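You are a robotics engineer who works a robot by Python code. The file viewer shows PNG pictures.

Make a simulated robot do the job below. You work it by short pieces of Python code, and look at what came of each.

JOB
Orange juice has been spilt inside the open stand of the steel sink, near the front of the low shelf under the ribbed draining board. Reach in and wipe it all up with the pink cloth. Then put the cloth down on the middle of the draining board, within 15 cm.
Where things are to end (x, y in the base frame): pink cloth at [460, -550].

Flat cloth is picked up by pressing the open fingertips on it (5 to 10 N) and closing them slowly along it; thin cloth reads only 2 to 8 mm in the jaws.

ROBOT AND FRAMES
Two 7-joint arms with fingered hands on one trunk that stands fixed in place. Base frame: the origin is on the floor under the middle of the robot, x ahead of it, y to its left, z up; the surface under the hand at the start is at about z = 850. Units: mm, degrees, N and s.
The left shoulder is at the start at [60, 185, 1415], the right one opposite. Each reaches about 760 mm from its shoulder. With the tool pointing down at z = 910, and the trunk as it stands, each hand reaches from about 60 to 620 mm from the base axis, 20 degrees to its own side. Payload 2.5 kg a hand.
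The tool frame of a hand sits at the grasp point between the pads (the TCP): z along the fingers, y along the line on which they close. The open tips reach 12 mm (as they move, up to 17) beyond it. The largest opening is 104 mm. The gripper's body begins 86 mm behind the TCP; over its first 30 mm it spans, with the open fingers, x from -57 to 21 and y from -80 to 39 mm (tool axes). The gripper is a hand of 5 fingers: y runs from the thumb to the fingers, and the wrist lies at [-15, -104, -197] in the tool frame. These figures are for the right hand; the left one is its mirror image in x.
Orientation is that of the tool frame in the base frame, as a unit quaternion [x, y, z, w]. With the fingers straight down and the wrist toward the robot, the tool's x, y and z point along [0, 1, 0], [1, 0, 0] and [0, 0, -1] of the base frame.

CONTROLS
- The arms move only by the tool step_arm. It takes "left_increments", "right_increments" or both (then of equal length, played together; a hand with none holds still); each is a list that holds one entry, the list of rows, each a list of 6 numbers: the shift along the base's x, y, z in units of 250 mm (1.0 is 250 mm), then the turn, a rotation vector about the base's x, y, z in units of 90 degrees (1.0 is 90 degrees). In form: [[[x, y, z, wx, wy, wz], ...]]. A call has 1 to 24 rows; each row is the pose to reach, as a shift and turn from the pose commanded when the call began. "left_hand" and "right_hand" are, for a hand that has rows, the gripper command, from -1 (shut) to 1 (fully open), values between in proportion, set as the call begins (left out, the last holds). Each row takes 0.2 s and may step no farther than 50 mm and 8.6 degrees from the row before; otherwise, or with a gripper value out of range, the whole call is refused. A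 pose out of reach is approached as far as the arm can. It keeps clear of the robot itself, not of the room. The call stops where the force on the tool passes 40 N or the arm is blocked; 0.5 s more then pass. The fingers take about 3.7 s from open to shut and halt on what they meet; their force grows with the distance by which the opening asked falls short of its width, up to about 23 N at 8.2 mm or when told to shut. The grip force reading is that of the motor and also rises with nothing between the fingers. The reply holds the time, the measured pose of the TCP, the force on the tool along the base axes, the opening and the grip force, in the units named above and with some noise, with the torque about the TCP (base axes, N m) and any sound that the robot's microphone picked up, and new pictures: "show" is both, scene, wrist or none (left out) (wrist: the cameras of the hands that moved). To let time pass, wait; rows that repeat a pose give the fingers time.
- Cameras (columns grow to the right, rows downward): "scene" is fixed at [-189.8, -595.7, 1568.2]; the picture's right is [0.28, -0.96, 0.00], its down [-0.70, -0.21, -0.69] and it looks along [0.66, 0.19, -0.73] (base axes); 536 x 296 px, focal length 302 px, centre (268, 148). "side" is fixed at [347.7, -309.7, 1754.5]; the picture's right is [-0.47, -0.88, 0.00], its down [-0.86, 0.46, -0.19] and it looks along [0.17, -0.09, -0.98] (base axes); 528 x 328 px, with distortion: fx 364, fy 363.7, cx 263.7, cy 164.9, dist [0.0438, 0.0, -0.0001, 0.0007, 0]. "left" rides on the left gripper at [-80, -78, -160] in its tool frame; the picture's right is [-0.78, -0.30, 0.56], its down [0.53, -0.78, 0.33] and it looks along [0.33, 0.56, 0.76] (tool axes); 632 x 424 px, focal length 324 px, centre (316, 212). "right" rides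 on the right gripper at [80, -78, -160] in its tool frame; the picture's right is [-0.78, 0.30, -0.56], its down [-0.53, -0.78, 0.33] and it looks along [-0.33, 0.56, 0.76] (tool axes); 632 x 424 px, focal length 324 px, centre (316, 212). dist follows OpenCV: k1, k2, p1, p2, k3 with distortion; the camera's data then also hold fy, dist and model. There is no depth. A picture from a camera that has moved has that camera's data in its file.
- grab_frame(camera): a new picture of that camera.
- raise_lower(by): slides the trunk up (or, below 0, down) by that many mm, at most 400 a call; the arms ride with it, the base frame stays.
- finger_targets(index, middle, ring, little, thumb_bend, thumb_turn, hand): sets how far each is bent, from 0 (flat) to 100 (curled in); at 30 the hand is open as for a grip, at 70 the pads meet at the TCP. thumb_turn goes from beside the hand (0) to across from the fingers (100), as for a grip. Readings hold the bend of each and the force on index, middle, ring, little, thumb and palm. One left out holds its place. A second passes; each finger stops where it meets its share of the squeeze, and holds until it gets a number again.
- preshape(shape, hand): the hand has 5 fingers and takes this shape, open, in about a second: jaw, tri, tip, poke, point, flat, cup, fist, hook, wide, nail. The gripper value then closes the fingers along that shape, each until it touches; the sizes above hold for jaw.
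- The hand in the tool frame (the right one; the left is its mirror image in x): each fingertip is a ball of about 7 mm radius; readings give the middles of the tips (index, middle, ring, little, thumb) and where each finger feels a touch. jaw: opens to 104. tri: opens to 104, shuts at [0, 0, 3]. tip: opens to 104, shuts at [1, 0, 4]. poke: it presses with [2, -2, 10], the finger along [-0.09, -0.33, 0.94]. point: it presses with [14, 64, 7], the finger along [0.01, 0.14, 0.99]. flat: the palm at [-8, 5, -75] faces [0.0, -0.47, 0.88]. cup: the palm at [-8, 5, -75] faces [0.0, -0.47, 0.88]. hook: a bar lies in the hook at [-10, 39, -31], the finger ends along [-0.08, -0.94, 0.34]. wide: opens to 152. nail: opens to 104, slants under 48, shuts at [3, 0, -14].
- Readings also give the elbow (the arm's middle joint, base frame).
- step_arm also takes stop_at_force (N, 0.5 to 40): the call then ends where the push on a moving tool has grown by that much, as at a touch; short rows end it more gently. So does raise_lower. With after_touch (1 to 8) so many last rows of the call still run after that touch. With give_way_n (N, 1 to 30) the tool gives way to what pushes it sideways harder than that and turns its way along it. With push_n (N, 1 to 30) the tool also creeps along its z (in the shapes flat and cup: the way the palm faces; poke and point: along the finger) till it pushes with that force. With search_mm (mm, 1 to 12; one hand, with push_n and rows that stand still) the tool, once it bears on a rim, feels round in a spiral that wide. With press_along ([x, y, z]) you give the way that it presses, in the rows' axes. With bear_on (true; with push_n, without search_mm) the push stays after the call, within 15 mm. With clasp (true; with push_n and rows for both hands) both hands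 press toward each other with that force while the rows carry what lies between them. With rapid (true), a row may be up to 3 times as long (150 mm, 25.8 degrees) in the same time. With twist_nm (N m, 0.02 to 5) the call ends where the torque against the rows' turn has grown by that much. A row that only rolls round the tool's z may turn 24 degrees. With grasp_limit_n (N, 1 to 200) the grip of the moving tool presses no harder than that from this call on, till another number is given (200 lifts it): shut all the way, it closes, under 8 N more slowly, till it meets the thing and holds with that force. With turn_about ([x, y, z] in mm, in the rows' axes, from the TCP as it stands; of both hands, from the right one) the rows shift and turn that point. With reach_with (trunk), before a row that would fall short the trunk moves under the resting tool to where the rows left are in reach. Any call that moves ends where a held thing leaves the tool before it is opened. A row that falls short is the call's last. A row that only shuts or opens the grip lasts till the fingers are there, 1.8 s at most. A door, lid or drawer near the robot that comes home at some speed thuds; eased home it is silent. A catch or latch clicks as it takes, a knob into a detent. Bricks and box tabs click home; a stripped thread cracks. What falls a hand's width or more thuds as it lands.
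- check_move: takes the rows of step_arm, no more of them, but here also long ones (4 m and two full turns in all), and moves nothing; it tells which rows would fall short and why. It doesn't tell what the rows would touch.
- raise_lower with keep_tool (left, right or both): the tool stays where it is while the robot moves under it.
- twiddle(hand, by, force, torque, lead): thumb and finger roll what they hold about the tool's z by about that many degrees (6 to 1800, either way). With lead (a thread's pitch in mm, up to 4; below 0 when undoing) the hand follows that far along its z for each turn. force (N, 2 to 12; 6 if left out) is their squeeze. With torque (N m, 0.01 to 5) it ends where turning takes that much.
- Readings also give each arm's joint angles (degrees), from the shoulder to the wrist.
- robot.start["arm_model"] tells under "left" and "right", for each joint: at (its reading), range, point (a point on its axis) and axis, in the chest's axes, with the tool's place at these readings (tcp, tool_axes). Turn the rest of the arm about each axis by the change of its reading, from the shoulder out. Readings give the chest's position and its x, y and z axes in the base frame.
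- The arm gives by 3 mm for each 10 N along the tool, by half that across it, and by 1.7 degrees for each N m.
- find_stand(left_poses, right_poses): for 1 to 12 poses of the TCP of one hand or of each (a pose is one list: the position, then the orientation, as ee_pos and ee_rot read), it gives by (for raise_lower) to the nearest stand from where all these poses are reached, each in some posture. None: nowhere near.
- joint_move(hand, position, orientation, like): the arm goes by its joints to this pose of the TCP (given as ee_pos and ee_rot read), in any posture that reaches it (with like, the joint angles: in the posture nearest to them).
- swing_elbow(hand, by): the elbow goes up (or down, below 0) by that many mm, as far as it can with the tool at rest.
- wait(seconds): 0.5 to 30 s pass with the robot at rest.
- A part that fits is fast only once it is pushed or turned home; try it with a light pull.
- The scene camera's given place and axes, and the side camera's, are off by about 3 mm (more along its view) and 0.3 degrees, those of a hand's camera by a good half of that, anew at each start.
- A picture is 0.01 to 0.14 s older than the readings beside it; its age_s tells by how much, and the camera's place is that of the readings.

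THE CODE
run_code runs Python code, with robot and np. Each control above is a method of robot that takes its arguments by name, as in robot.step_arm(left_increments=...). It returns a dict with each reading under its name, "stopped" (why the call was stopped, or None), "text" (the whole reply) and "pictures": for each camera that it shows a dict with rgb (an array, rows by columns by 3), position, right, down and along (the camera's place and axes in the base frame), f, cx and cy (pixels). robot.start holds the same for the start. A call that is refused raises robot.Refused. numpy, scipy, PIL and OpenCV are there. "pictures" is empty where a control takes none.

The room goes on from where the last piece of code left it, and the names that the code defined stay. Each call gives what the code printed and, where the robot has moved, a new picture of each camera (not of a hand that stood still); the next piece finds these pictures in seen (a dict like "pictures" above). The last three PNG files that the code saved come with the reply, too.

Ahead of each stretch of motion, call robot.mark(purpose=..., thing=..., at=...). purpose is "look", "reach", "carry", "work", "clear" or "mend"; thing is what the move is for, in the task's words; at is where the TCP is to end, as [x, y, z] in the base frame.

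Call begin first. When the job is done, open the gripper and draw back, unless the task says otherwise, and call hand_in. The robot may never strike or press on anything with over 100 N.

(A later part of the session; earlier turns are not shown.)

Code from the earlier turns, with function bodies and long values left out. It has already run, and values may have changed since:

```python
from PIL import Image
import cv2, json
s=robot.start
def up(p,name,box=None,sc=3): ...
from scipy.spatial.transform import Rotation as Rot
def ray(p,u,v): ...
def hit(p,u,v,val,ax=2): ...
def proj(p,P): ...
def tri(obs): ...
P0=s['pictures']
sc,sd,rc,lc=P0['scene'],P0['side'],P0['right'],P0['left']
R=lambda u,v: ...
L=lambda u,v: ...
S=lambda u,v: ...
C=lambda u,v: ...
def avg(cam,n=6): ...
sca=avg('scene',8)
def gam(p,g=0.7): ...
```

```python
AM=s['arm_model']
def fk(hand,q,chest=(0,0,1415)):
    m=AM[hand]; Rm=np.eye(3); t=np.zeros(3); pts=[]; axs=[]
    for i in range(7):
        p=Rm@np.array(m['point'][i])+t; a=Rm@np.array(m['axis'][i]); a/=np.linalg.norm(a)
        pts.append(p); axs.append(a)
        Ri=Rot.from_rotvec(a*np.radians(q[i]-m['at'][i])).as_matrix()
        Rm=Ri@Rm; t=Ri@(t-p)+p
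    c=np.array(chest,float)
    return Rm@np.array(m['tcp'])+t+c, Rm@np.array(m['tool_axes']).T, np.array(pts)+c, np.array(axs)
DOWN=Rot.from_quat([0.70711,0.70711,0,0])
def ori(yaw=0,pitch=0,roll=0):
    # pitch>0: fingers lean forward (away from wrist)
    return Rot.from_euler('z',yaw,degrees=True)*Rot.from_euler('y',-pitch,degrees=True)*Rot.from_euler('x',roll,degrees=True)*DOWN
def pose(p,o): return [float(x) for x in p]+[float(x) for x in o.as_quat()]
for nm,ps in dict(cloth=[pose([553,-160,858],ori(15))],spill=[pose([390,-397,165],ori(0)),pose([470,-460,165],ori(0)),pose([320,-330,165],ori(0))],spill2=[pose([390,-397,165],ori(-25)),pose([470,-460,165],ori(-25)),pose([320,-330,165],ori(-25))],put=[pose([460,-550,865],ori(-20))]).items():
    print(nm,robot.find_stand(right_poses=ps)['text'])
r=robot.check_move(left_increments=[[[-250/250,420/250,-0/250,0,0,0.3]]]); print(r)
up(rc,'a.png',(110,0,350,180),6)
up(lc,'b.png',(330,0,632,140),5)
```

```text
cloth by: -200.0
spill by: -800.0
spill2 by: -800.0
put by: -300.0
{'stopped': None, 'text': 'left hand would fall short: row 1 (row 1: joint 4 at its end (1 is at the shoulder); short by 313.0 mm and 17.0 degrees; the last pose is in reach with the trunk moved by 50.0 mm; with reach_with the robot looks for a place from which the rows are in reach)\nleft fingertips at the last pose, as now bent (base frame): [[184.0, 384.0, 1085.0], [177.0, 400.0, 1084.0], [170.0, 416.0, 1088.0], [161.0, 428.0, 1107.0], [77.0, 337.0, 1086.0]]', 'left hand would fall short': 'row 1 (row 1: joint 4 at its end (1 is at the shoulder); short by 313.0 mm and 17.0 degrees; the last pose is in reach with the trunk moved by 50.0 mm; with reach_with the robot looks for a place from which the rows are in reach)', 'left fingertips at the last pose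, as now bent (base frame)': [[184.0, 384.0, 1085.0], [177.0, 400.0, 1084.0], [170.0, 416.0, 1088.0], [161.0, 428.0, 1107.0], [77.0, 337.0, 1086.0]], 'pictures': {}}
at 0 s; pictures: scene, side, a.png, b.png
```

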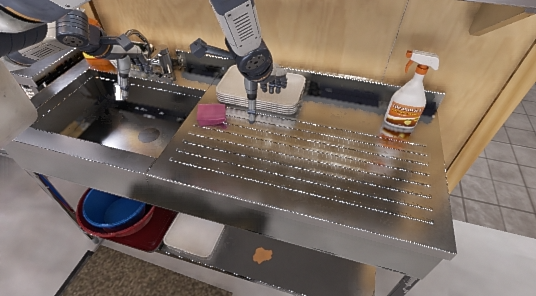

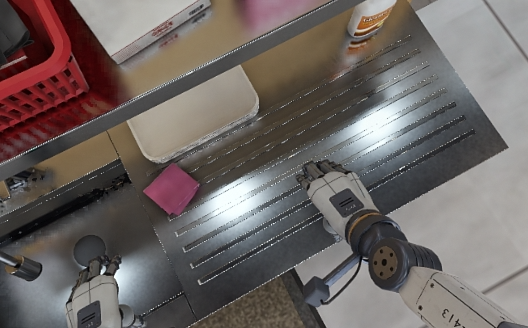

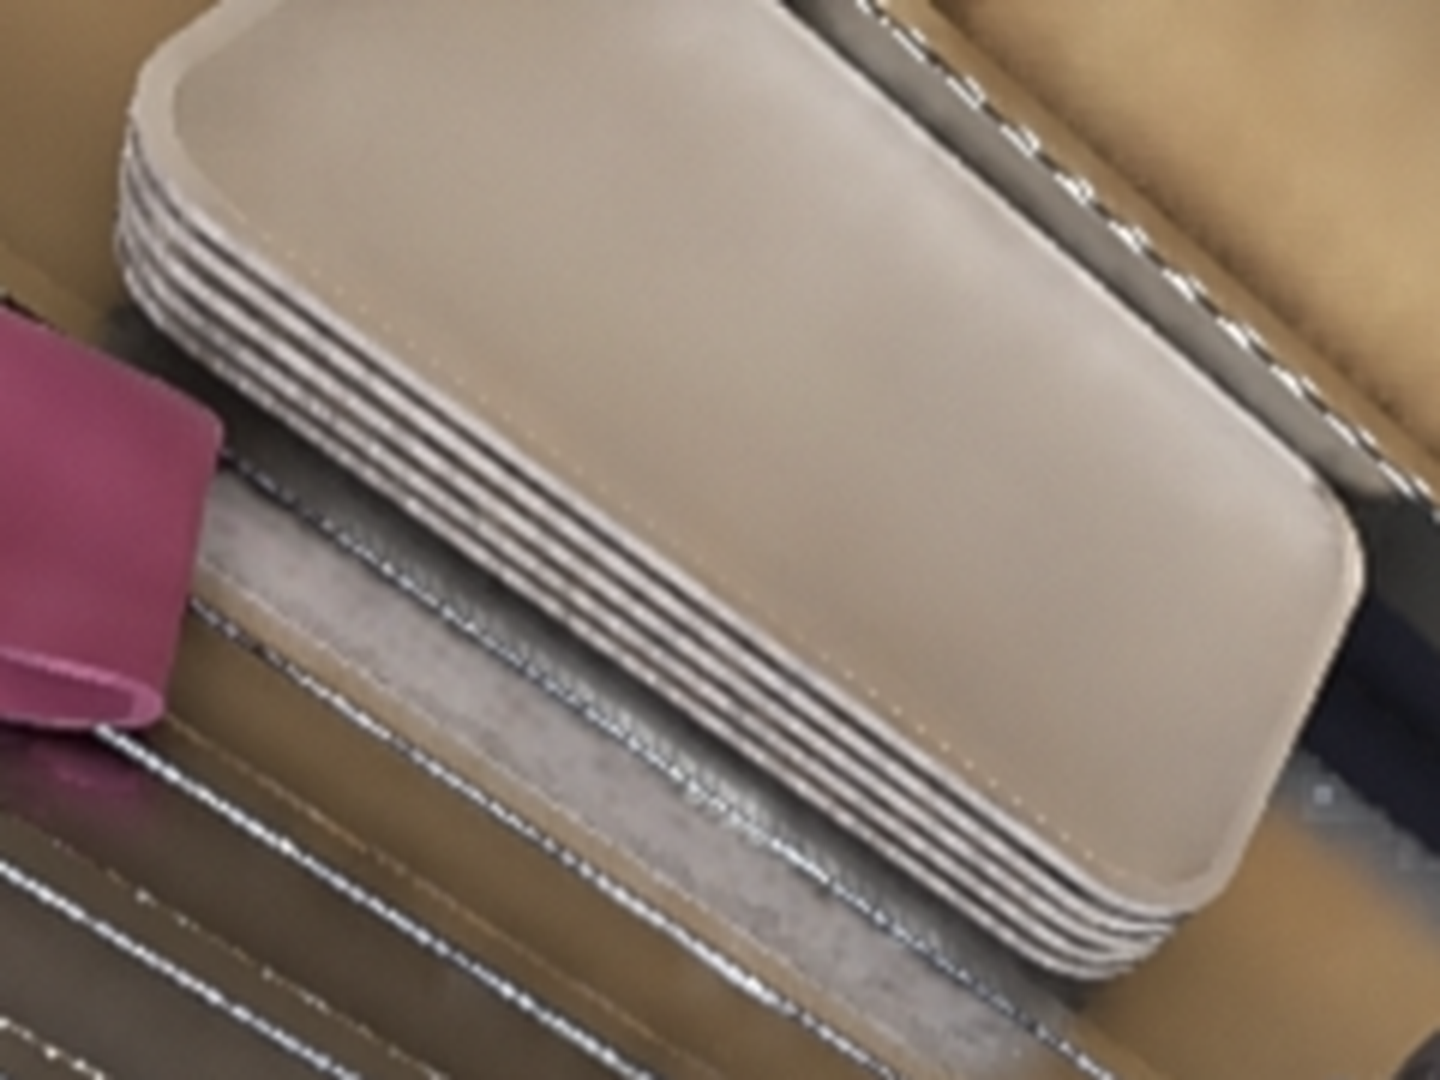

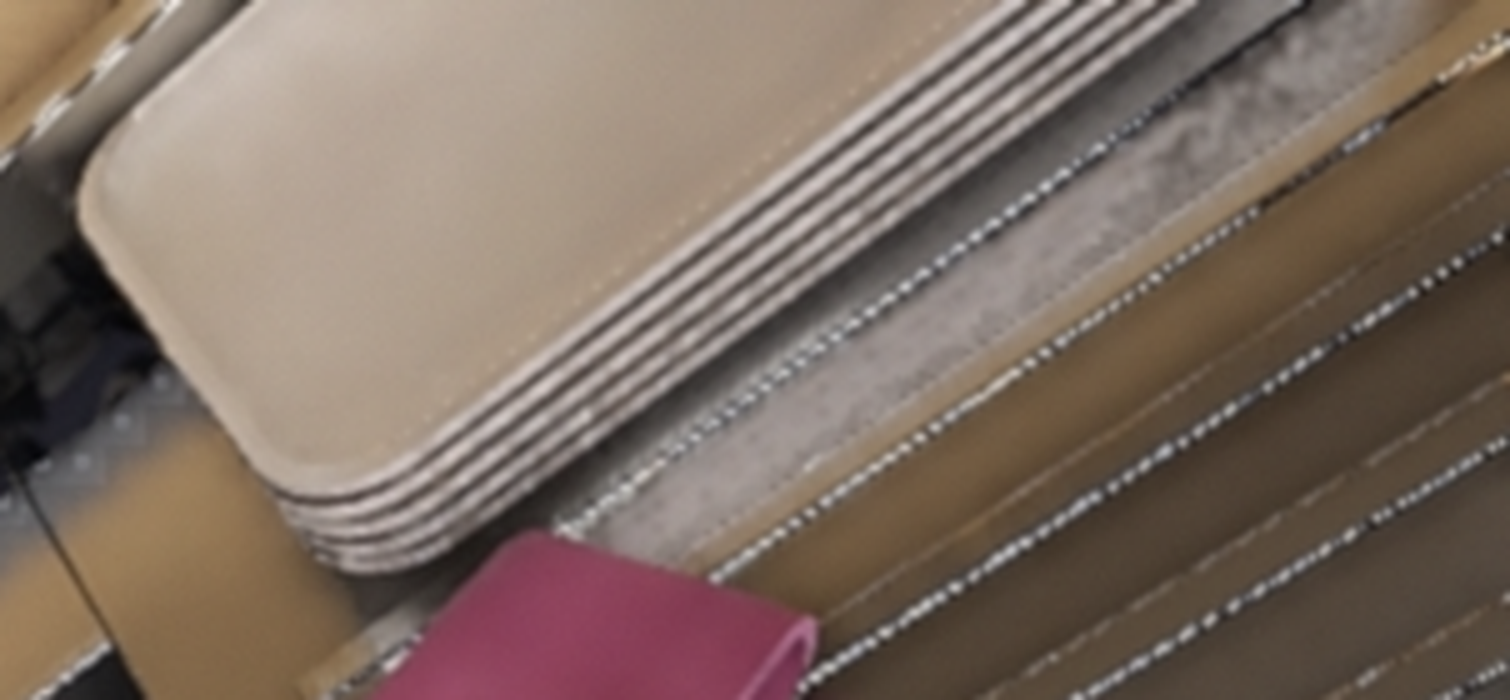

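```python
from scipy.interpolate import CubicSpline, PchipInterpolator
from scipy.spatial.transform import RotationSpline, Slerp
def ik_step(hand,q,P,O,chest,it=30,center=0.0):
    q=np.array(q,float); rg=np.array(AM[hand]['range']); mid=rg.mean(1); half=(rg[:,1]-rg[:,0])/2
    for k in range(it):
        p,Rm,pts,axs=fk(hand,q,chest)
        e=np.r_[(P-p)/300,(O*Rot.from_matrix(Rm).inv()).as_rotvec()]
        J=np.array([np.r_[np.cross(axs[i],p-pts[i])/300,axs[i]] for i in range(7)]).T
        Ji=J.T@np.linalg.inv(J@J.T+1e-4*np.eye(6))
        dq=Ji@e
        if center and k<it-8: dq+= (np.eye(7)-Ji@J)@(-center*((q-mid)/half)**3)
        q=np.clip(q+np.degrees(np.clip(dq,-.15,.15)),rg[:,0],rg[:,1])
    p,Rm,pts,axs=fk(hand,q,chest)
    return q,np.linalg.norm(P-p),pts
def path(pts,oris,n,ease=True):
    pts=np.array(pts,float)
    d=np.r_[0,np.cumsum([max(np.linalg.norm(pts[i+1]-pts[i]),5*np.degrees((oris[i+1]*oris[i].inv()).magnitude()),1e-3) for i in range(len(pts)-1)])]; d/=d[-1]
    cs=CubicSpline(d,pts,bc_type='natural') if len(pts)>2 else (lambda t:pts[0]+np.outer(t,pts[1]-pts[0]))
    sl=Slerp(d,Rot.concatenate(oris))
    if ease:
        m=max(1,min(3,n//3)); w=np.minimum(1,np.minimum(np.arange(1,n+1),np.arange(n,0,-1))/(m+1)); t=np.cumsum(w)/w.sum()
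    else: t=np.arange(1,n+1)/n
    t=np.clip(t,0,1)
    return cs(t),sl(t)
def rows(p0,o0,Ps,Os):
    return [[[float(x) for x in np.r_[(Ps[i]-p0)/250,np.degrees((Os[i]*o0.inv()).as_rotvec())/90]] for i in range(len(Ps))]]
def maxstep(p0,o0,Ps,Os):
    PP=np.vstack([p0,Ps]); OO=[o0]+[Os[i] for i in range(len(Ps))]
    return np.linalg.norm(np.diff(PP,axis=0),axis=1).max(), max(np.degrees((OO[i+1]*OO[i].inv()).magnitude()) for i in range(len(Ps)))
def cur(r,h): return np.array(r[h+'_ee_pos'],float),Rot.from_quat(r[h+'_ee_rot'])
def sim(hand,q,Ps,Os,chest,center=0.0,every=3):
    for i in range(len(Ps)):
        q,e,pts=ik_step(hand,q,Ps[i],Os[i],chest,center=center)
        if i%every==every-1 or i==len(Ps)-1: print('  ',Ps[i],'q',q.round(0),'e',round(e,1),'elb',pts[3].round(0),'wr',pts[5].round(0))
    return q
print('faucet',tri([(sd,100/3,805/3),(sc,400/3,95/3)]), hit(sd,100/3,805/3,1100))
pl,ol=cur(s,'left')
for end,yw in (([110,520,1060],65),([100,480,1030],50)):
    Ps,Os=path([pl,[350,230,1080],[240,440,1070],end],[ol,ori(yw*.4),ori(yw*.8),ori(yw)],20)
    print(maxstep(pl,ol,Ps,Os))
    for c in (0,0.02):
        sim('left',s['left_joint angles'],Ps,Os,(0,0,1415),c,4)
    print(robot.check_move(left_increments=rows(pl,ol,Ps,Os))['text'])
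```

```text
faucet (array([ 474.8,    2.5, 1183.1]), [11.6, 11.6]) [ 487.6   61.  1100. ]
(np.float64(41.188567671594456), np.float64(4.372833985138036))
   [ 375.9   42.7 1085.1] q [  31.   24.  -63.  123.    3. -104.   73.] e 0.0 elb [ 197.  278. 1201.] wr [ 270.   41. 1282.]
   [ 356.5  201.4 1080.9] q [ 16.  55. -47. 135.  11. -93.  82.] e 0.0 elb [ 121.  396. 1257.] wr [ 255.  174. 1278.]
   [ 303.4  355.8 1075.3] q [ -8.  97. -38. 135.  17. -64. 116.] e 0.0 elb [  78.  455. 1432.] wr [ 214.  300. 1273.]
   [ 198.5  471.9 1066.8] q [ -3. 116. -71. 129.  -5. -45. 155.] e 0.0 elb [  73.  436. 1515.] wr [ 128.  393. 1264.]
   [ 110.  520. 1060.] q [ 10. 117. -98. 122. -22. -40. 172.] e 0.0 elb [  38.  435. 1518.] wr [  52.  432. 1257.]
   [ 375.9   42.7 1085.1] q [  29.   23.  -61.  123.    2. -104.   71.] e 0.0 elb [ 193.  275. 1197.] wr [ 270.   41. 1282.]
   [ 356.5  201.4 1080.9] q [ 13.  53. -43. 135.  10. -94.  79.] e 0.0 elb [ 114.  391. 1248.] wr [ 255.  174. 1278.]
   [ 303.4  355.8 1075.3] q [-11.  97. -35. 135.  17. -64. 117.] e 0.0 elb [  80.  454. 1434.] wr [ 214.  300. 1273.]
   [ 198.5  471.9 1066.8] q [ 10. 114. -80. 129.  -1. -45. 146.] e 0.0 elb [  47.  439. 1507.] wr [ 128.  393. 1264.]
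   [ 110.  520. 1060.] q [  33.  120. -112.  122.  -14.  -37.  154.] e 0.0 elb [ -12.  428. 1510.] wr [  52.  432. 1257.]
every row is in reach
left fingertips at the last pose, as now bent (base frame): [[139.0, 570.0, 1057.0], [124.0, 578.0, 1056.0], [109.0, 586.0, 1060.0], [95.0, 590.0, 1079.0], [85.0, 466.0, 1058.0]]
(np.float64(42.995161264322256), np.float64(3.353931411569598))
   [ 375.3   40.3 1083.6] q [  31.   24.  -63.  123.    4. -102.   72.] e 0.0 elb [ 197.  280. 1202.] wr [ 270.   43. 1281.]
   [ 356.3  199.5 1080. ] q [ 17.  58. -48. 136.  13. -88.  79.] e 0.0 elb [ 118.  405. 1268.] wr [ 252.  181. 1277.]
   [ 305.8  360.8 1080. ] q [ -3. 103. -45. 134.  13. -53. 114.] e 0.0 elb [  77.  451. 1460.] wr [ 209.  320. 1277.]
   [ 196.7  460.7 1058.9] q [  5. 114. -81. 127. -19. -41. 152.] e 0.0 elb [  54.  439. 1508.] wr [ 111.  400. 1256.]
   [ 100.  480. 1030.] q [  14.  110. -109.  121.  -41.  -48.  172.] e 0.1 elb [  36.  445. 1485.] wr [  21.  410. 1227.]
   [ 375.3   40.3 1083.6] q [  29.   24.  -62.  123.    2. -103.   70.] e 0.0 elb [ 193.  277. 1198.] wr [ 270.   43. 1281.]
   [ 356.3  199.5 1080. ] q [ 14.  56. -44. 136.  12. -89.  77.] e 0.0 elb [ 113.  401. 1260.] wr [ 252.  181. 1277.]
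   [ 305.8  360.8 1080. ] q [ -4. 103. -44. 134.  13. -53. 114.] e 0.0 elb [  78.  451. 1461.] wr [ 209.  320. 1277.]
   [ 196.7  460.7 1058.9] q [ 18. 114. -90. 127. -16. -39. 144.] e 0.0 elb [  31.  440. 1501.] wr [ 111.  400. 1256.]
   [ 100.  480. 1030.] q [  31.  113. -121.  121.  -40.  -44.  165.] e 0.0 elb [   6.  441. 1486.] wr [  21.  410. 1227.]
every row is in reach
left fingertips at the last pose, as now bent (base frame): [[141.0, 521.0, 1027.0], [129.0, 532.0, 1026.0], [117.0, 544.0, 1030.0], [103.0, 551.0, 1049.0], [62.0, 435.0, 1028.0]]
at 0 s; pictures: scene, side
```

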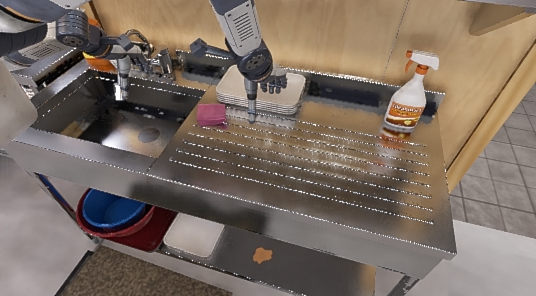

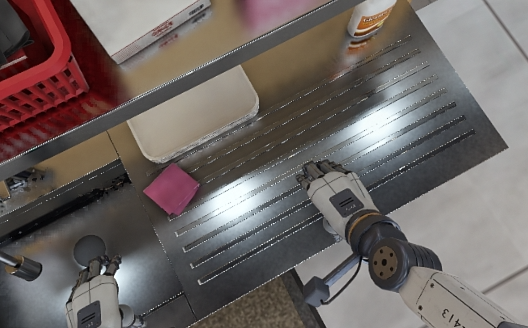

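```python
up(gam(sca),'a.png',(70,10,200,110),10)
up(gam(lc),'b.png',(0,120,300,300),5)
up(gam(sd),'c.png',(0,160,140,328),7)
for z in (950,1000,1050,1100,1150,1200):
    P=hit(sd,100/3,810/3,z); print(P,'scene',(proj(sc,P)-[70,10])*10,'left',(proj(lc,P)-[0,120])*5)
print(hit(sc,0,165,0),hit(sc,0,295,0),hit(sc,0,230,0))
```

```text
[516.5 147.2 950. ] scene [522.2 743.7] left [1143.5  772. ]
[ 506.   118.8 1000. ] scene [524.1 650. ] left [1071.8  715.8]
[ 495.5   90.4 1050. ] scene [526.3 546.8] left [977.1 641.7]
[ 485.   62. 1100.] scene [528.7 432.6] left [846.3 539.4]
[ 474.5   33.6 1150. ] scene [531.3 305.4] left [654.2 389. ]
[ 464.1    5.2 1200. ] scene [534.3 163. ] left [344.2 146.4]
[ 557.5 1520.1    0. ] [-94.3 800.3   0. ] [ 179.  1102.1    0. ]
at 0 s; pictures: a.png, b.png, c.png
```

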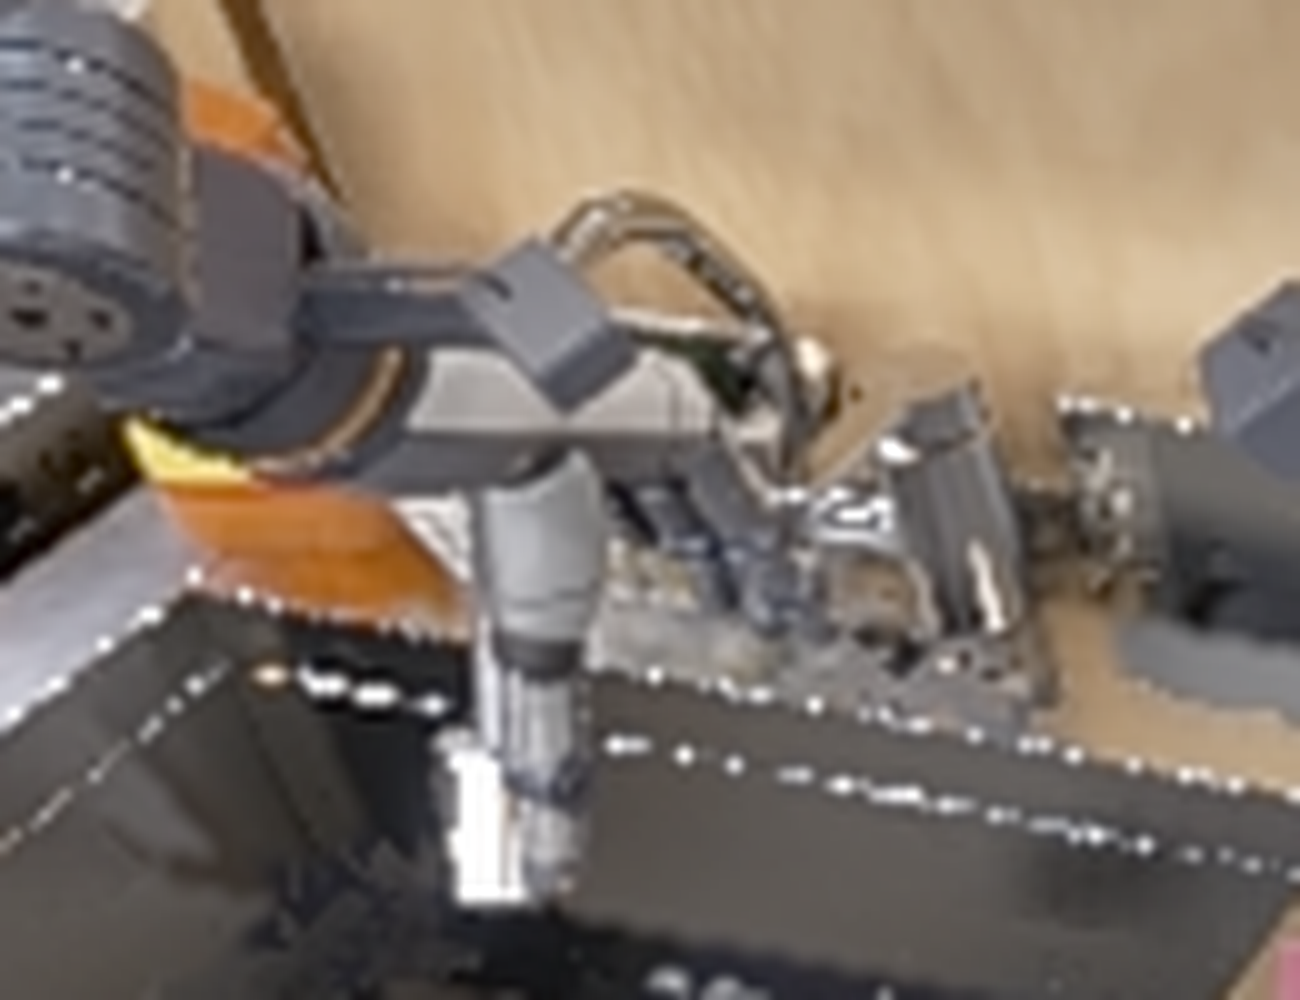

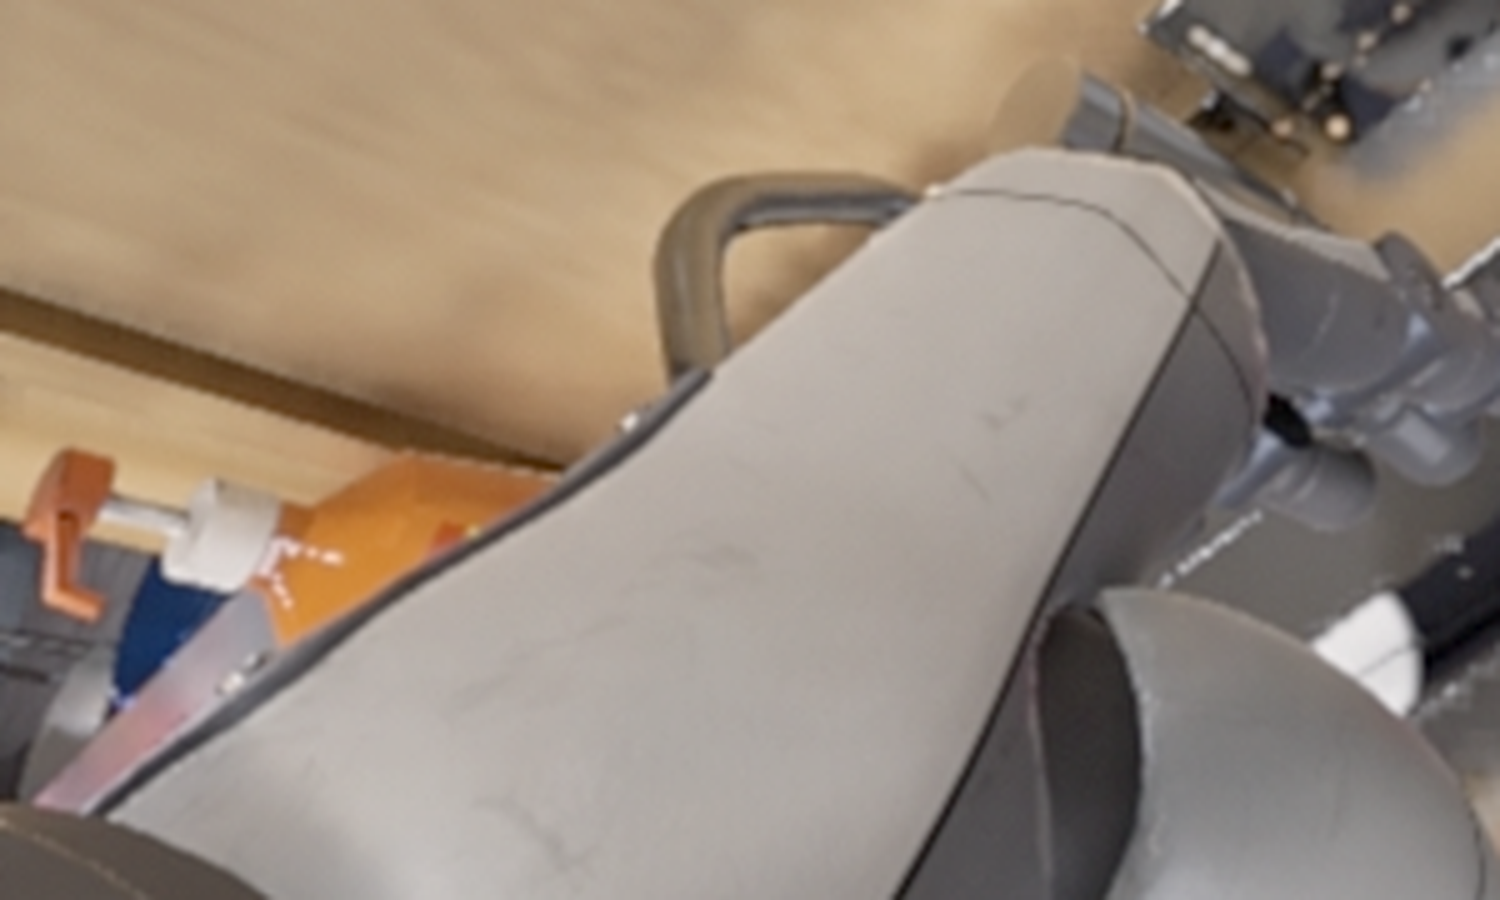

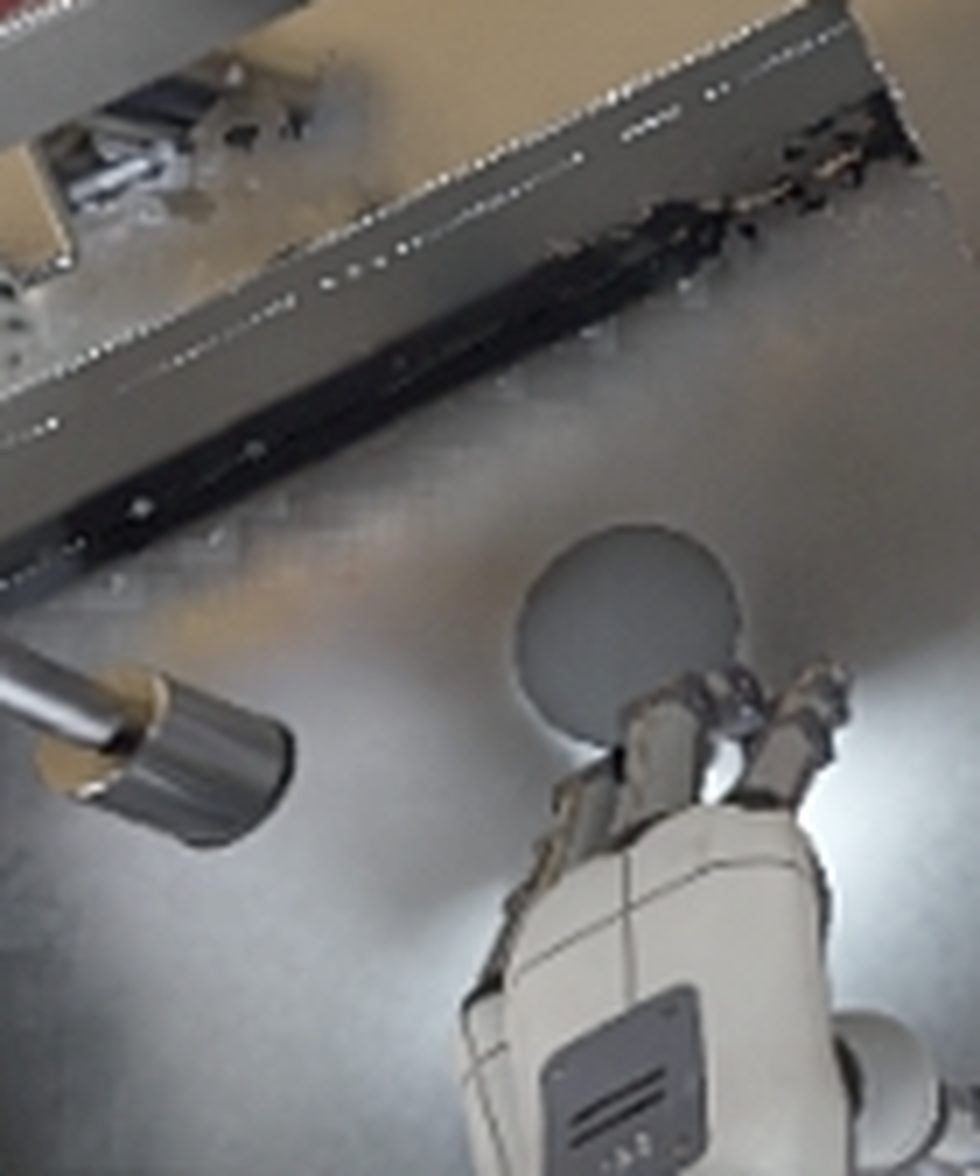

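```python
for z in (1300,1350,1400,1450,1500):
    print(z,hit(sd,700/3,160/3,z),hit(sd,720/3,195/3,z),'| scene',hit(sc,1400/3,3/3,z),hit(sc,1580/3,22/3,z))
pr,orr=cur(s,'right')
YAW=17
cloth_c=np.array([556,-166.])
tx=ori(YAW).as_matrix()[:2,0]; ty=ori(YAW).as_matrix()[:2,1]
G=cloth_c+7*tx-2*ty; print('grasp xy',G)
n=20
PL,OL=path([pl,[335,45,1068],[312,220,1055],[228,410,1050],[105,495,1050]],[ol,ori(6),ori(17),ori(32),ori(42)],n)
PR,OR=path([pr,[G[0],G[1],1105]],[orr,ori(YAW)],n)
print(maxstep(pl,ol,PL,OL),maxstep(pr,orr,PR,OR))
sim('left',s['left_joint angles'],PL,OL,(0,0,1415),0.02,3)
sim('right',s['right_joint angles'],PR,OR,(0,0,1415),0.02,4)
print(robot.check_move(left_increments=rows(pl,ol,PL,OL),right_increments=rows(pr,orr,PR,OR))['text'])
```

```text
1300 [ 580.2 -388.1 1300. ] [ 561.1 -388.2 1300. ] | scene [ 615.5 -823.9 1300. ] [ 614.6 -943.7 1300. ]
1350 [ 554.7 -379.4 1350. ] [ 537.6 -379.6 1350. ] | scene [ 465.4 -781.3 1350. ] [ 464.7 -878.9 1350. ]
1400 [ 529.1 -370.8 1400. ] [ 514.2 -370.9 1400. ] | scene [ 315.2 -738.8 1400. ] [ 314.7 -814.  1400. ]
1450 [ 503.5 -362.2 1450. ] [ 490.7 -362.3 1450. ] | scene [ 165.1 -696.3 1450. ] [ 164.7 -749.1 1450. ]
1500 [ 477.9 -353.6 1500. ] [ 467.2 -353.7 1500. ] | scene [  15.  -653.7 1500. ] [  14.8 -684.2 1500. ]
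grasp xy [ 552.  -159.9]
(np.float64(39.286305506322016), np.float64(2.747363097582466)) (np.float64(19.3110965796088), np.float64(1.0047637306152137))
   [ 354.5   -5.8 1076.8] q [  29.   16.  -68.  121.   -2. -104.   71.] e 0.0 elb [ 196.  244. 1188.] wr [ 249.    4. 1274.]
   [ 324.1  101.1 1061.6] q [ 16.  38. -59. 135.  -3. -98.  74.] e 0.0 elb [ 130.  337. 1202.] wr [ 219.   98. 1259.]
   [ 312.6  215.7 1055.2] q [  2.  65. -45. 140.   4. -80.  84.] e 0.0 elb [  78.  423. 1287.] wr [ 208.  200. 1252.]
   [ 281.2  328.5 1051.6] q [-10.  97. -46. 136.   0. -56. 115.] e 0.0 elb [  77.  455. 1430.] wr [ 180.  298. 1249.]
   [ 216.6  421.3 1049.9] q [  4. 110. -78. 130. -22. -43. 144.] e 0.0 elb [  60.  445. 1491.] wr [ 121.  377. 1247.]
   [ 130.5  480.8 1049.9] q [  20.  116. -108.  122.  -46.  -38.  166.] e 0.0 elb [  20.  437. 1507.] wr [  41.  425. 1247.]
   [ 105.  495. 1050.] q [  28.  118. -117.  119.  -52.  -36.  170.] e 0.0 elb [   1.  432. 1507.] wr [  17.  436. 1247.]
   [ 378.  -378.8 1119.6] q [-21. 120. -27. 115.   3.  -9. 111.] e 0.0 elb [ 123. -423. 1528.] wr [ 274. -398. 1317.]
   [ 426.  -318.4 1115.6] q [-41. 124.  -2. 113.  24. -14.  96.] e 0.0 elb [ 173. -410. 1516.] wr [ 324. -345. 1313.]
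   [ 474.  -258.  1111.5] q [-56. 132.  17. 107.  38. -18.  87.] e 0.0 elb [ 223. -383. 1501.] wr [ 374. -292. 1309.]
   [ 522.  -197.6 1107.5] q [-66. 144.  27.  96.  52. -17.  79.] e 0.0 elb [ 270. -338. 1490.] wr [ 425. -238. 1305.]
   [ 552.  -159.9 1105. ] q [-66. 147.  32.  88.  66. -16.  66.] e 51.5 elb [ 279. -323. 1494.] wr [ 460. -225. 1334.]
every row is in reach
left fingertips at the last pose, as now bent (base frame): [[152.0, 529.0, 1047.0], [141.0, 543.0, 1046.0], [130.0, 556.0, 1050.0], [118.0, 565.0, 1069.0], [61.0, 455.0, 1048.0]]
right fingertips at the last pose, as now bent (base frame): [[605.0, -137.0, 1101.0], [611.0, -153.0, 1100.0], [616.0, -169.0, 1104.0], [619.0, -184.0, 1123.0], [495.0, -177.0, 1102.0]]
at 0 s; pictures: scene, side
```

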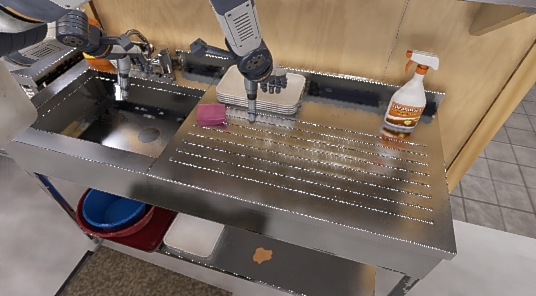

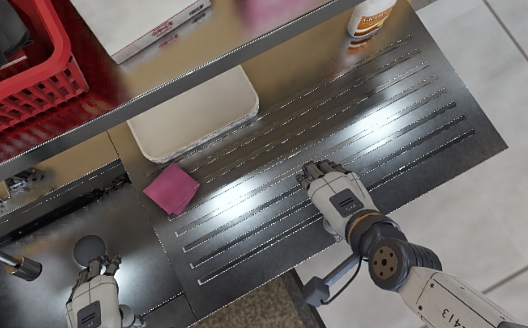

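```python
def brief(r,hs=('right',)):
    print('t',r.get('clock'),'stopped',r['stopped'],'chest',r.get('chest position'))
    for h in hs:
        print(' ',h,{k[len(h)+1:]:v for k,v in r.items() if k.startswith(h+'_')})
    print('  other',{k:v for k,v in r.items() if not k.startswith(('left_','right_')) and k not in('text','pictures','clock','stopped','chest position','chest axes')})
PR,OR=path([pr,[G[0],G[1],1058]],[orr,ori(YAW)],n)
c=robot.check_move(left_increments=rows(pl,ol,PL,OL),right_increments=rows(pr,orr,PR,OR))['text']; print(c)
if c.startswith('every row'):
    robot.mark(purpose='reach',thing='pink cloth',at=[float(G[0]),float(G[1]),868.0])
    r=robot.step_arm(left_increments=rows(pl,ol,PL,OL),right_increments=rows(pr,orr,PR,OR),right_hand=0.12)
    brief(r,('left','right'))
    if r['stopped'] is None and r['left_ee_pos'][0]<130 and abs(r['right_ee_pos'][2]-1058)<5:
        r=robot.raise_lower(by=-150); brief(r,('left','right'))
```

```text
every row is in reach
left fingertips at the last pose, as now bent (base frame): [[152.0, 529.0, 1047.0], [141.0, 543.0, 1046.0], [130.0, 556.0, 1050.0], [118.0, 565.0, 1069.0], [61.0, 455.0, 1048.0]]
right fingertips at the last pose, as now bent (base frame): [[605.0, -137.0, 1054.0], [611.0, -153.0, 1053.0], [616.0, -169.0, 1057.0], [619.0, -184.0, 1076.0], [495.0, -177.0, 1055.0]]
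t 6.7 stopped None chest [-0.9, 0.7, 1414.6]
  left {'ee_pos': [104.9, 494.3, 1049.0], 'ee_rot': [0.407, 0.913, -0.002, 0.0], 'contact_force': [-0.3, -0.8, 0.1], 'moment': [0.0, -0.01, 0.01], 'finger_gap': 103.7, 'grasp_force': 0.0, 'shape': 'jaw', 'bend': [30.0, 30.0, 30.0, 30.0, 30.0, 97.0], 'finger forces': [0.1, 0.1, 0.0, 0.1, 0.1, 0.0], 'fingertips': [[-6.1, 57.5, 2.9], [10.4, 58.2, 3.8], [28.0, 60.0, 0.3], [43.1, 56.9, -19.1], [-0.3, -59.7, 1.8]], 'joint angles': [68.2, 134.5, -131.7, 118.6, -18.7, -17.0, 115.6], 'elbow': [-106.8, 388.2, 1469.5]}
  right {'ee_pos': [551.7, -159.1, 1057.7], 'ee_rot': [0.595, 0.803, 0.0, -0.002], 'contact_force': [-0.2, 0.5, 0.2], 'moment': [0.04, 0.02, -0.02], 'finger_gap': 58.2, 'grasp_force': 0.0, 'shape': 'jaw', 'bend': [47.0, 47.0, 47.0, 48.0, 48.0, 100.0], 'finger forces': [0.0, 0.0, 0.0, 0.1, 0.1, 0.1], 'fingertips': [[6.1, 35.3, 3.4], [-11.1, 36.9, 3.6], [-26.8, 37.2, 0.2], [-41.5, 38.2, -12.3], [0.2, -36.9, 3.1]], 'joint angles': [39.4, 31.8, -41.6, 81.3, 38.9, -59.9, 13.6], 'elbow': [223.1, -318.0, 1244.0]}
  other {"left joints allow a turn about the tool's z of": [310.0, -130.0], "right joints allow a turn about the tool's z of": [110.0, -60.0], 'trunk travel left (down, up)': [-810.0, 130.0]}
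t 9.1 stopped None chest [-1.0, -0.6, 1264.3]
  left {'ee_pos': [106.3, 492.9, 899.1], 'ee_rot': [0.407, 0.913, -0.002, 0.0], 'contact_force': [0.5, -0.1, 0.8], 'moment': [0.0, 0.01, 0.01], 'finger_gap': 103.7, 'grasp_force': 0.1, 'shape': 'jaw', 'bend': [30.0, 30.0, 30.0, 30.0, 30.0, 97.0], 'finger forces': [0.0, 0.0, 0.0, 0.1, 0.0, 0.0], 'fingertips': [[-6.1, 57.5, 2.9], [10.4, 58.2, 3.8], [28.0, 60.0, 0.3], [43.1, 56.9, -19.1], [-0.3, -59.7, 1.8]], 'joint angles': [68.2, 134.5, -131.6, 118.6, -18.6, -17.0, 115.5], 'elbow': [-110.7, 387.8, 1319.2]}
  right {'ee_pos': [552.3, -159.9, 909.4], 'ee_rot': [0.595, 0.803, 0.0, -0.002], 'contact_force': [-0.3, 0.4, 0.5], 'moment': [0.01, 0.01, -0.01], 'finger_gap': 58.2, 'grasp_force': 0.1, 'shape': 'jaw', 'bend': [47.0, 47.0, 47.0, 48.0, 48.0, 100.0], 'finger forces': [0.1, 0.0, 0.0, 0.0, 0.0, 0.0], 'fingertips': [[6.1, 35.3, 3.4], [-11.1, 36.9, 3.6], [-26.8, 37.2, 0.2], [-41.5, 38.2, -12.3], [0.2, -36.9, 3.1]], 'joint angles': [39.7, 32.1, -42.0, 81.4, 39.1, -59.7, 13.9], 'elbow': [220.4, -317.5, 1092.1]}
  other {'trunk travel left (down, up)': [-660.0, 280.0]}
at 9 s; pictures: scene, right, left, side
```

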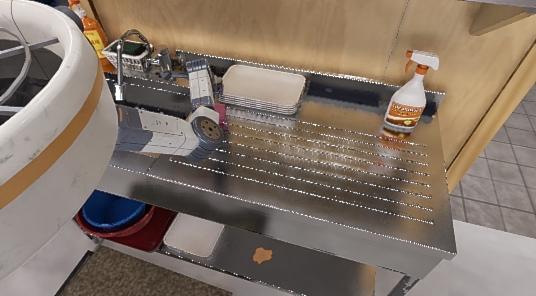

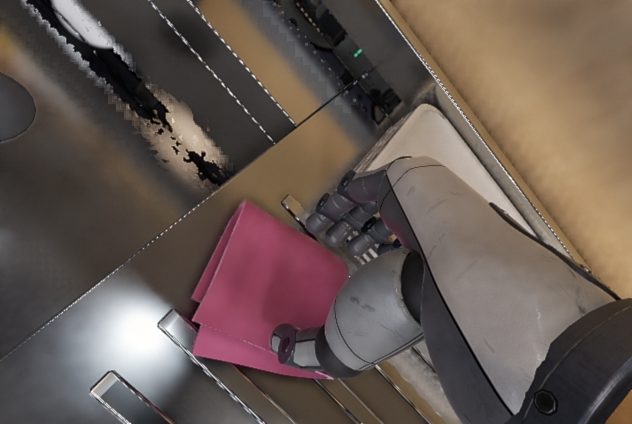

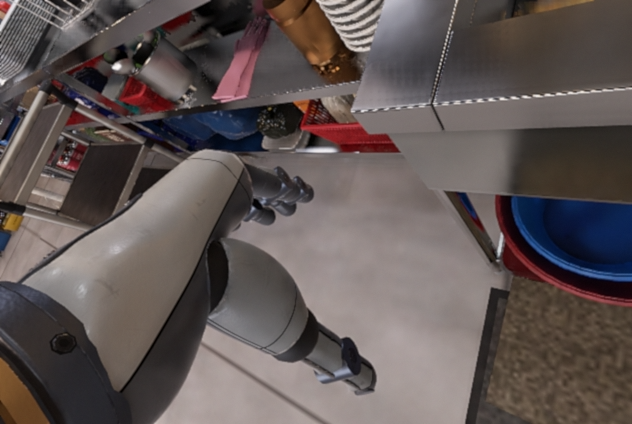

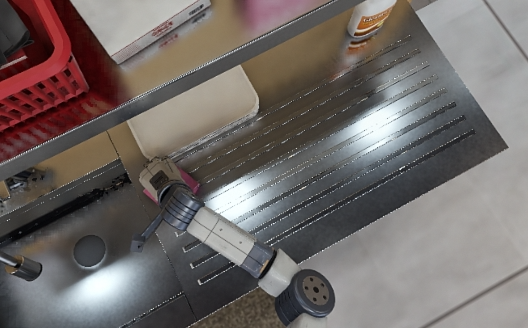

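```python
from PIL import ImageDraw
def draw(p,name,pts,box=None,sc_=3,col='lime'):
    im=Image.fromarray(np.array(p['rgb']).astype(np.uint8))
    if not box: box=(0,0,im.width,im.height)
    im=im.crop(box); im=im.resize((im.width*sc_,im.height*sc_),Image.LANCZOS); d=ImageDraw.Draw(im)
    for P in pts:
        u,v=(proj(p,P)-box[:2])*sc_; d.ellipse([u-4,v-4,u+4,v+4],outline=col,width=2)
    im.save(name)
r1=seen['right']; l1=seen['left']
p,o=cur(r,'right'); tips=p+o.apply(r['right_fingertips']); print(tips)
land=tips.copy(); land[:,2]=863
draw(r1,'a.png',list(land)+list(tips),(150,150,420,400),4)
up(gam(l1),'b.png',(332,60,632,340),4)
print('far-left',tri([R(338,170),L(210,603),(r1,245,200)]))
print('near-left',tri([R(162,592),L(603,845),(r1,192,321)]))
print('near-left low',tri([R(228,760),L(740,868),(r1,193,355)]))
print('low2',tri([L(548,858),S(380,695),(r1,191,299)]))
print('rib',tri([R(40,660),L(610,970),(r1,158,325)]))
print('apron corner',tri([(l1,430,190),(sc,165/7,130+270/7)]))
for x in (250,255,260,270): print(hit(l1,430,190,x,0),hit(l1,620,199,x,0),hit(*C(420,222),x,0))
```

```text
[[ 584.3 -143.8  905.9]
 [ 590.8 -159.8  905.7]
 [ 595.7 -174.7  909. ]
 [ 601.  -188.5  921.5]
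 [ 516.9 -170.4  906.4]]
far-left (array([ 580.2, -101.9,  867.2]), [1.6, 3.5, 2.0])
near-left (array([ 498.8, -133.8,  867.9]), [1.9, 3.4, 1.8])
near-left low (array([ 488.8, -149.2,  855.1]), [2.7, 4.6, 2.1])
low2 (array([ 517.8, -123.7,  848.5]), [1.8, 9.8, 8.2])
rib (array([ 488.3, -123.5,  850.7]), [1.9, 3.3, 1.7])
apron corner (array([258.7, 536.1, 651.9]), [0.0, 0.0])
[250.  527.7 674.4] [250.  351.1 689.4] [ 250.  -312.9  664.7]
[255.  532.6 661.4] [255.  350.1 676.9] [ 255.  -309.7  654.4]
[260.  537.5 648.3] [260.  349.  664.3] [ 260.  -306.5  644.2]
[270.  547.3 622.3] [270.  346.9 639.3] [ 270.  -300.1  623.6]
at 9 s; pictures: a.png, b.png
```

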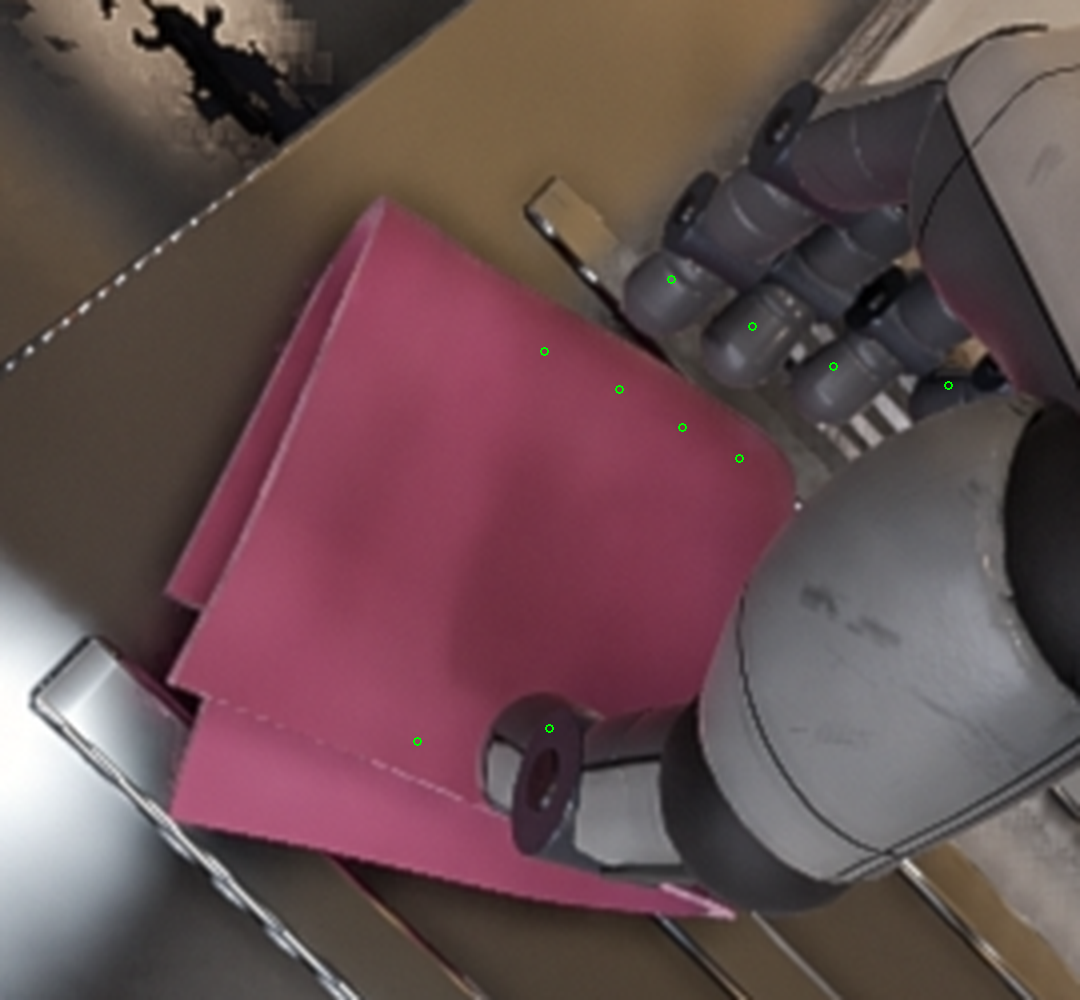

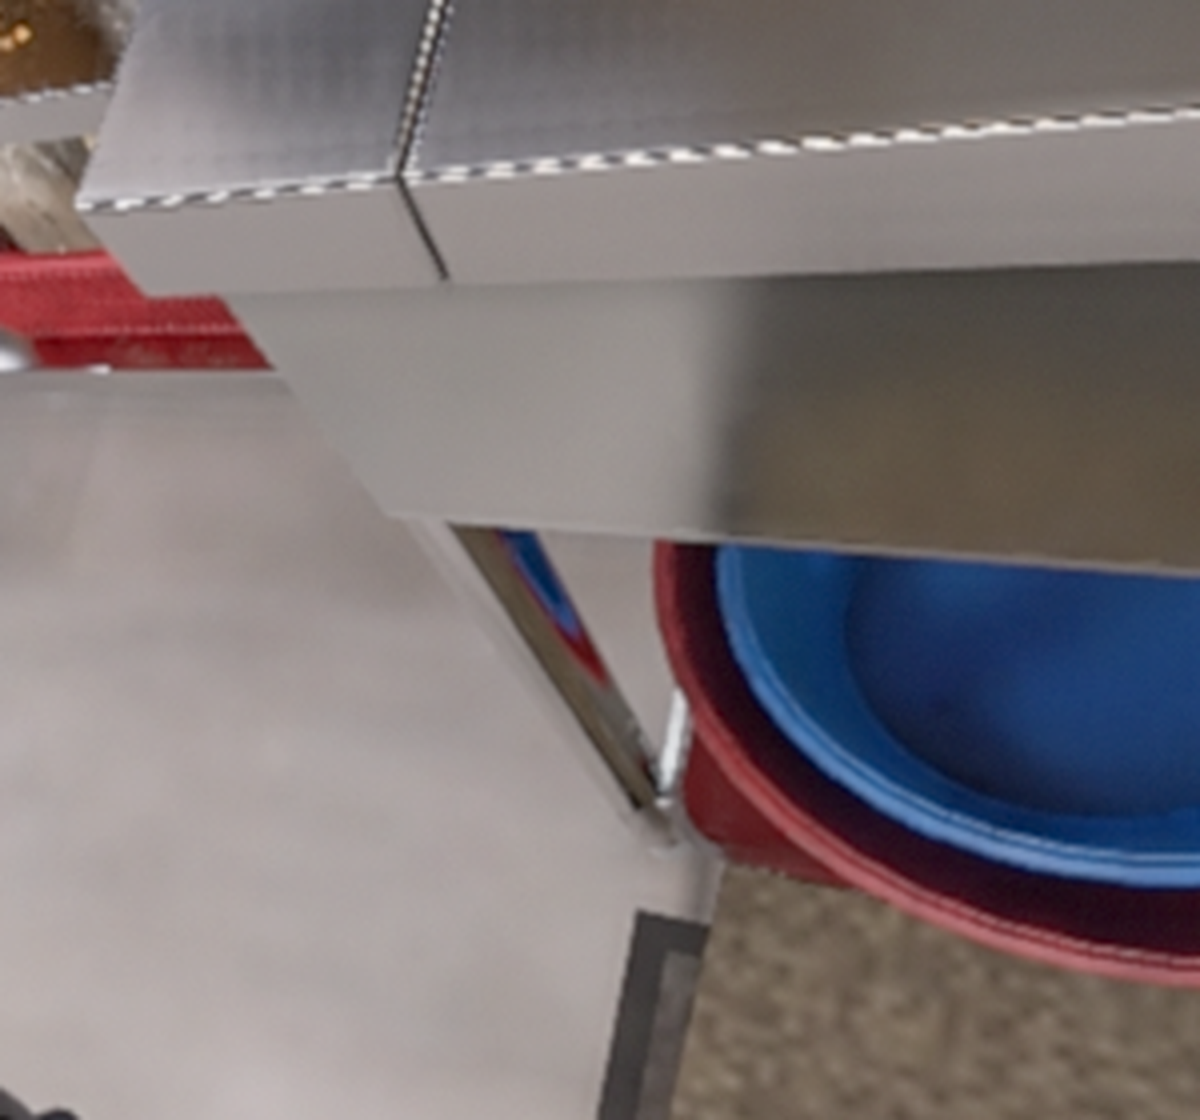

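```python
cmdP=np.array([G[0],G[1],908.]); cmdO=ori(YAW)
dz=[-12,-22,-28,-32,-36,-39,-42,-45,-48,-51]
r=robot.step_arm(right_increments=[[[-1/250,0,d/250,0,0,0] for d in dz]],stop_at_force=4)
brief(r)
```

```text
t 11.7 stopped stopped in row 8 (right hand): the force on the tool changed by as much as was asked; the commanded pose now lies on the row's line, as far along as the tool got chest [-1.3, -0.5, 1264.2]
  right {'ee_pos': [552.1, -158.4, 873.0], 'ee_rot': [0.595, 0.804, 0.001, -0.001], 'contact_force': [0.4, 0.8, 1.4], 'moment': [0.02, -0.1, 0.0], 'finger_gap': 58.1, 'grasp_force': 0.0, 'shape': 'jaw', 'bend': [48.0, 48.0, 47.0, 48.0, 48.0, 100.0], 'finger forces': [0.0, 0.0, 0.0, 0.1, 0.1, 0.0], 'fingertips': [[6.1, 35.3, 3.4], [-11.0, 35.4, 4.3], [-26.8, 37.2, 0.2], [-41.5, 38.2, -12.3], [0.2, -36.9, 3.1]], 'joint angles': [37.4, 30.0, -42.8, 75.8, 37.7, -53.5, 12.0], 'elbow': [218.1, -310.3, 1082.7]}
  other {"right joints allow a turn about the tool's z of": [100.0, -60.0], 'trunk travel left (down, up)': [-660.0, 280.0], 'stopped in row 8 (right hand)': "the force on the tool changed by as much as was asked; the commanded pose now lies on the row's line, as far along as the tool got"}
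at 12 s; pictures: scene, right, side
```

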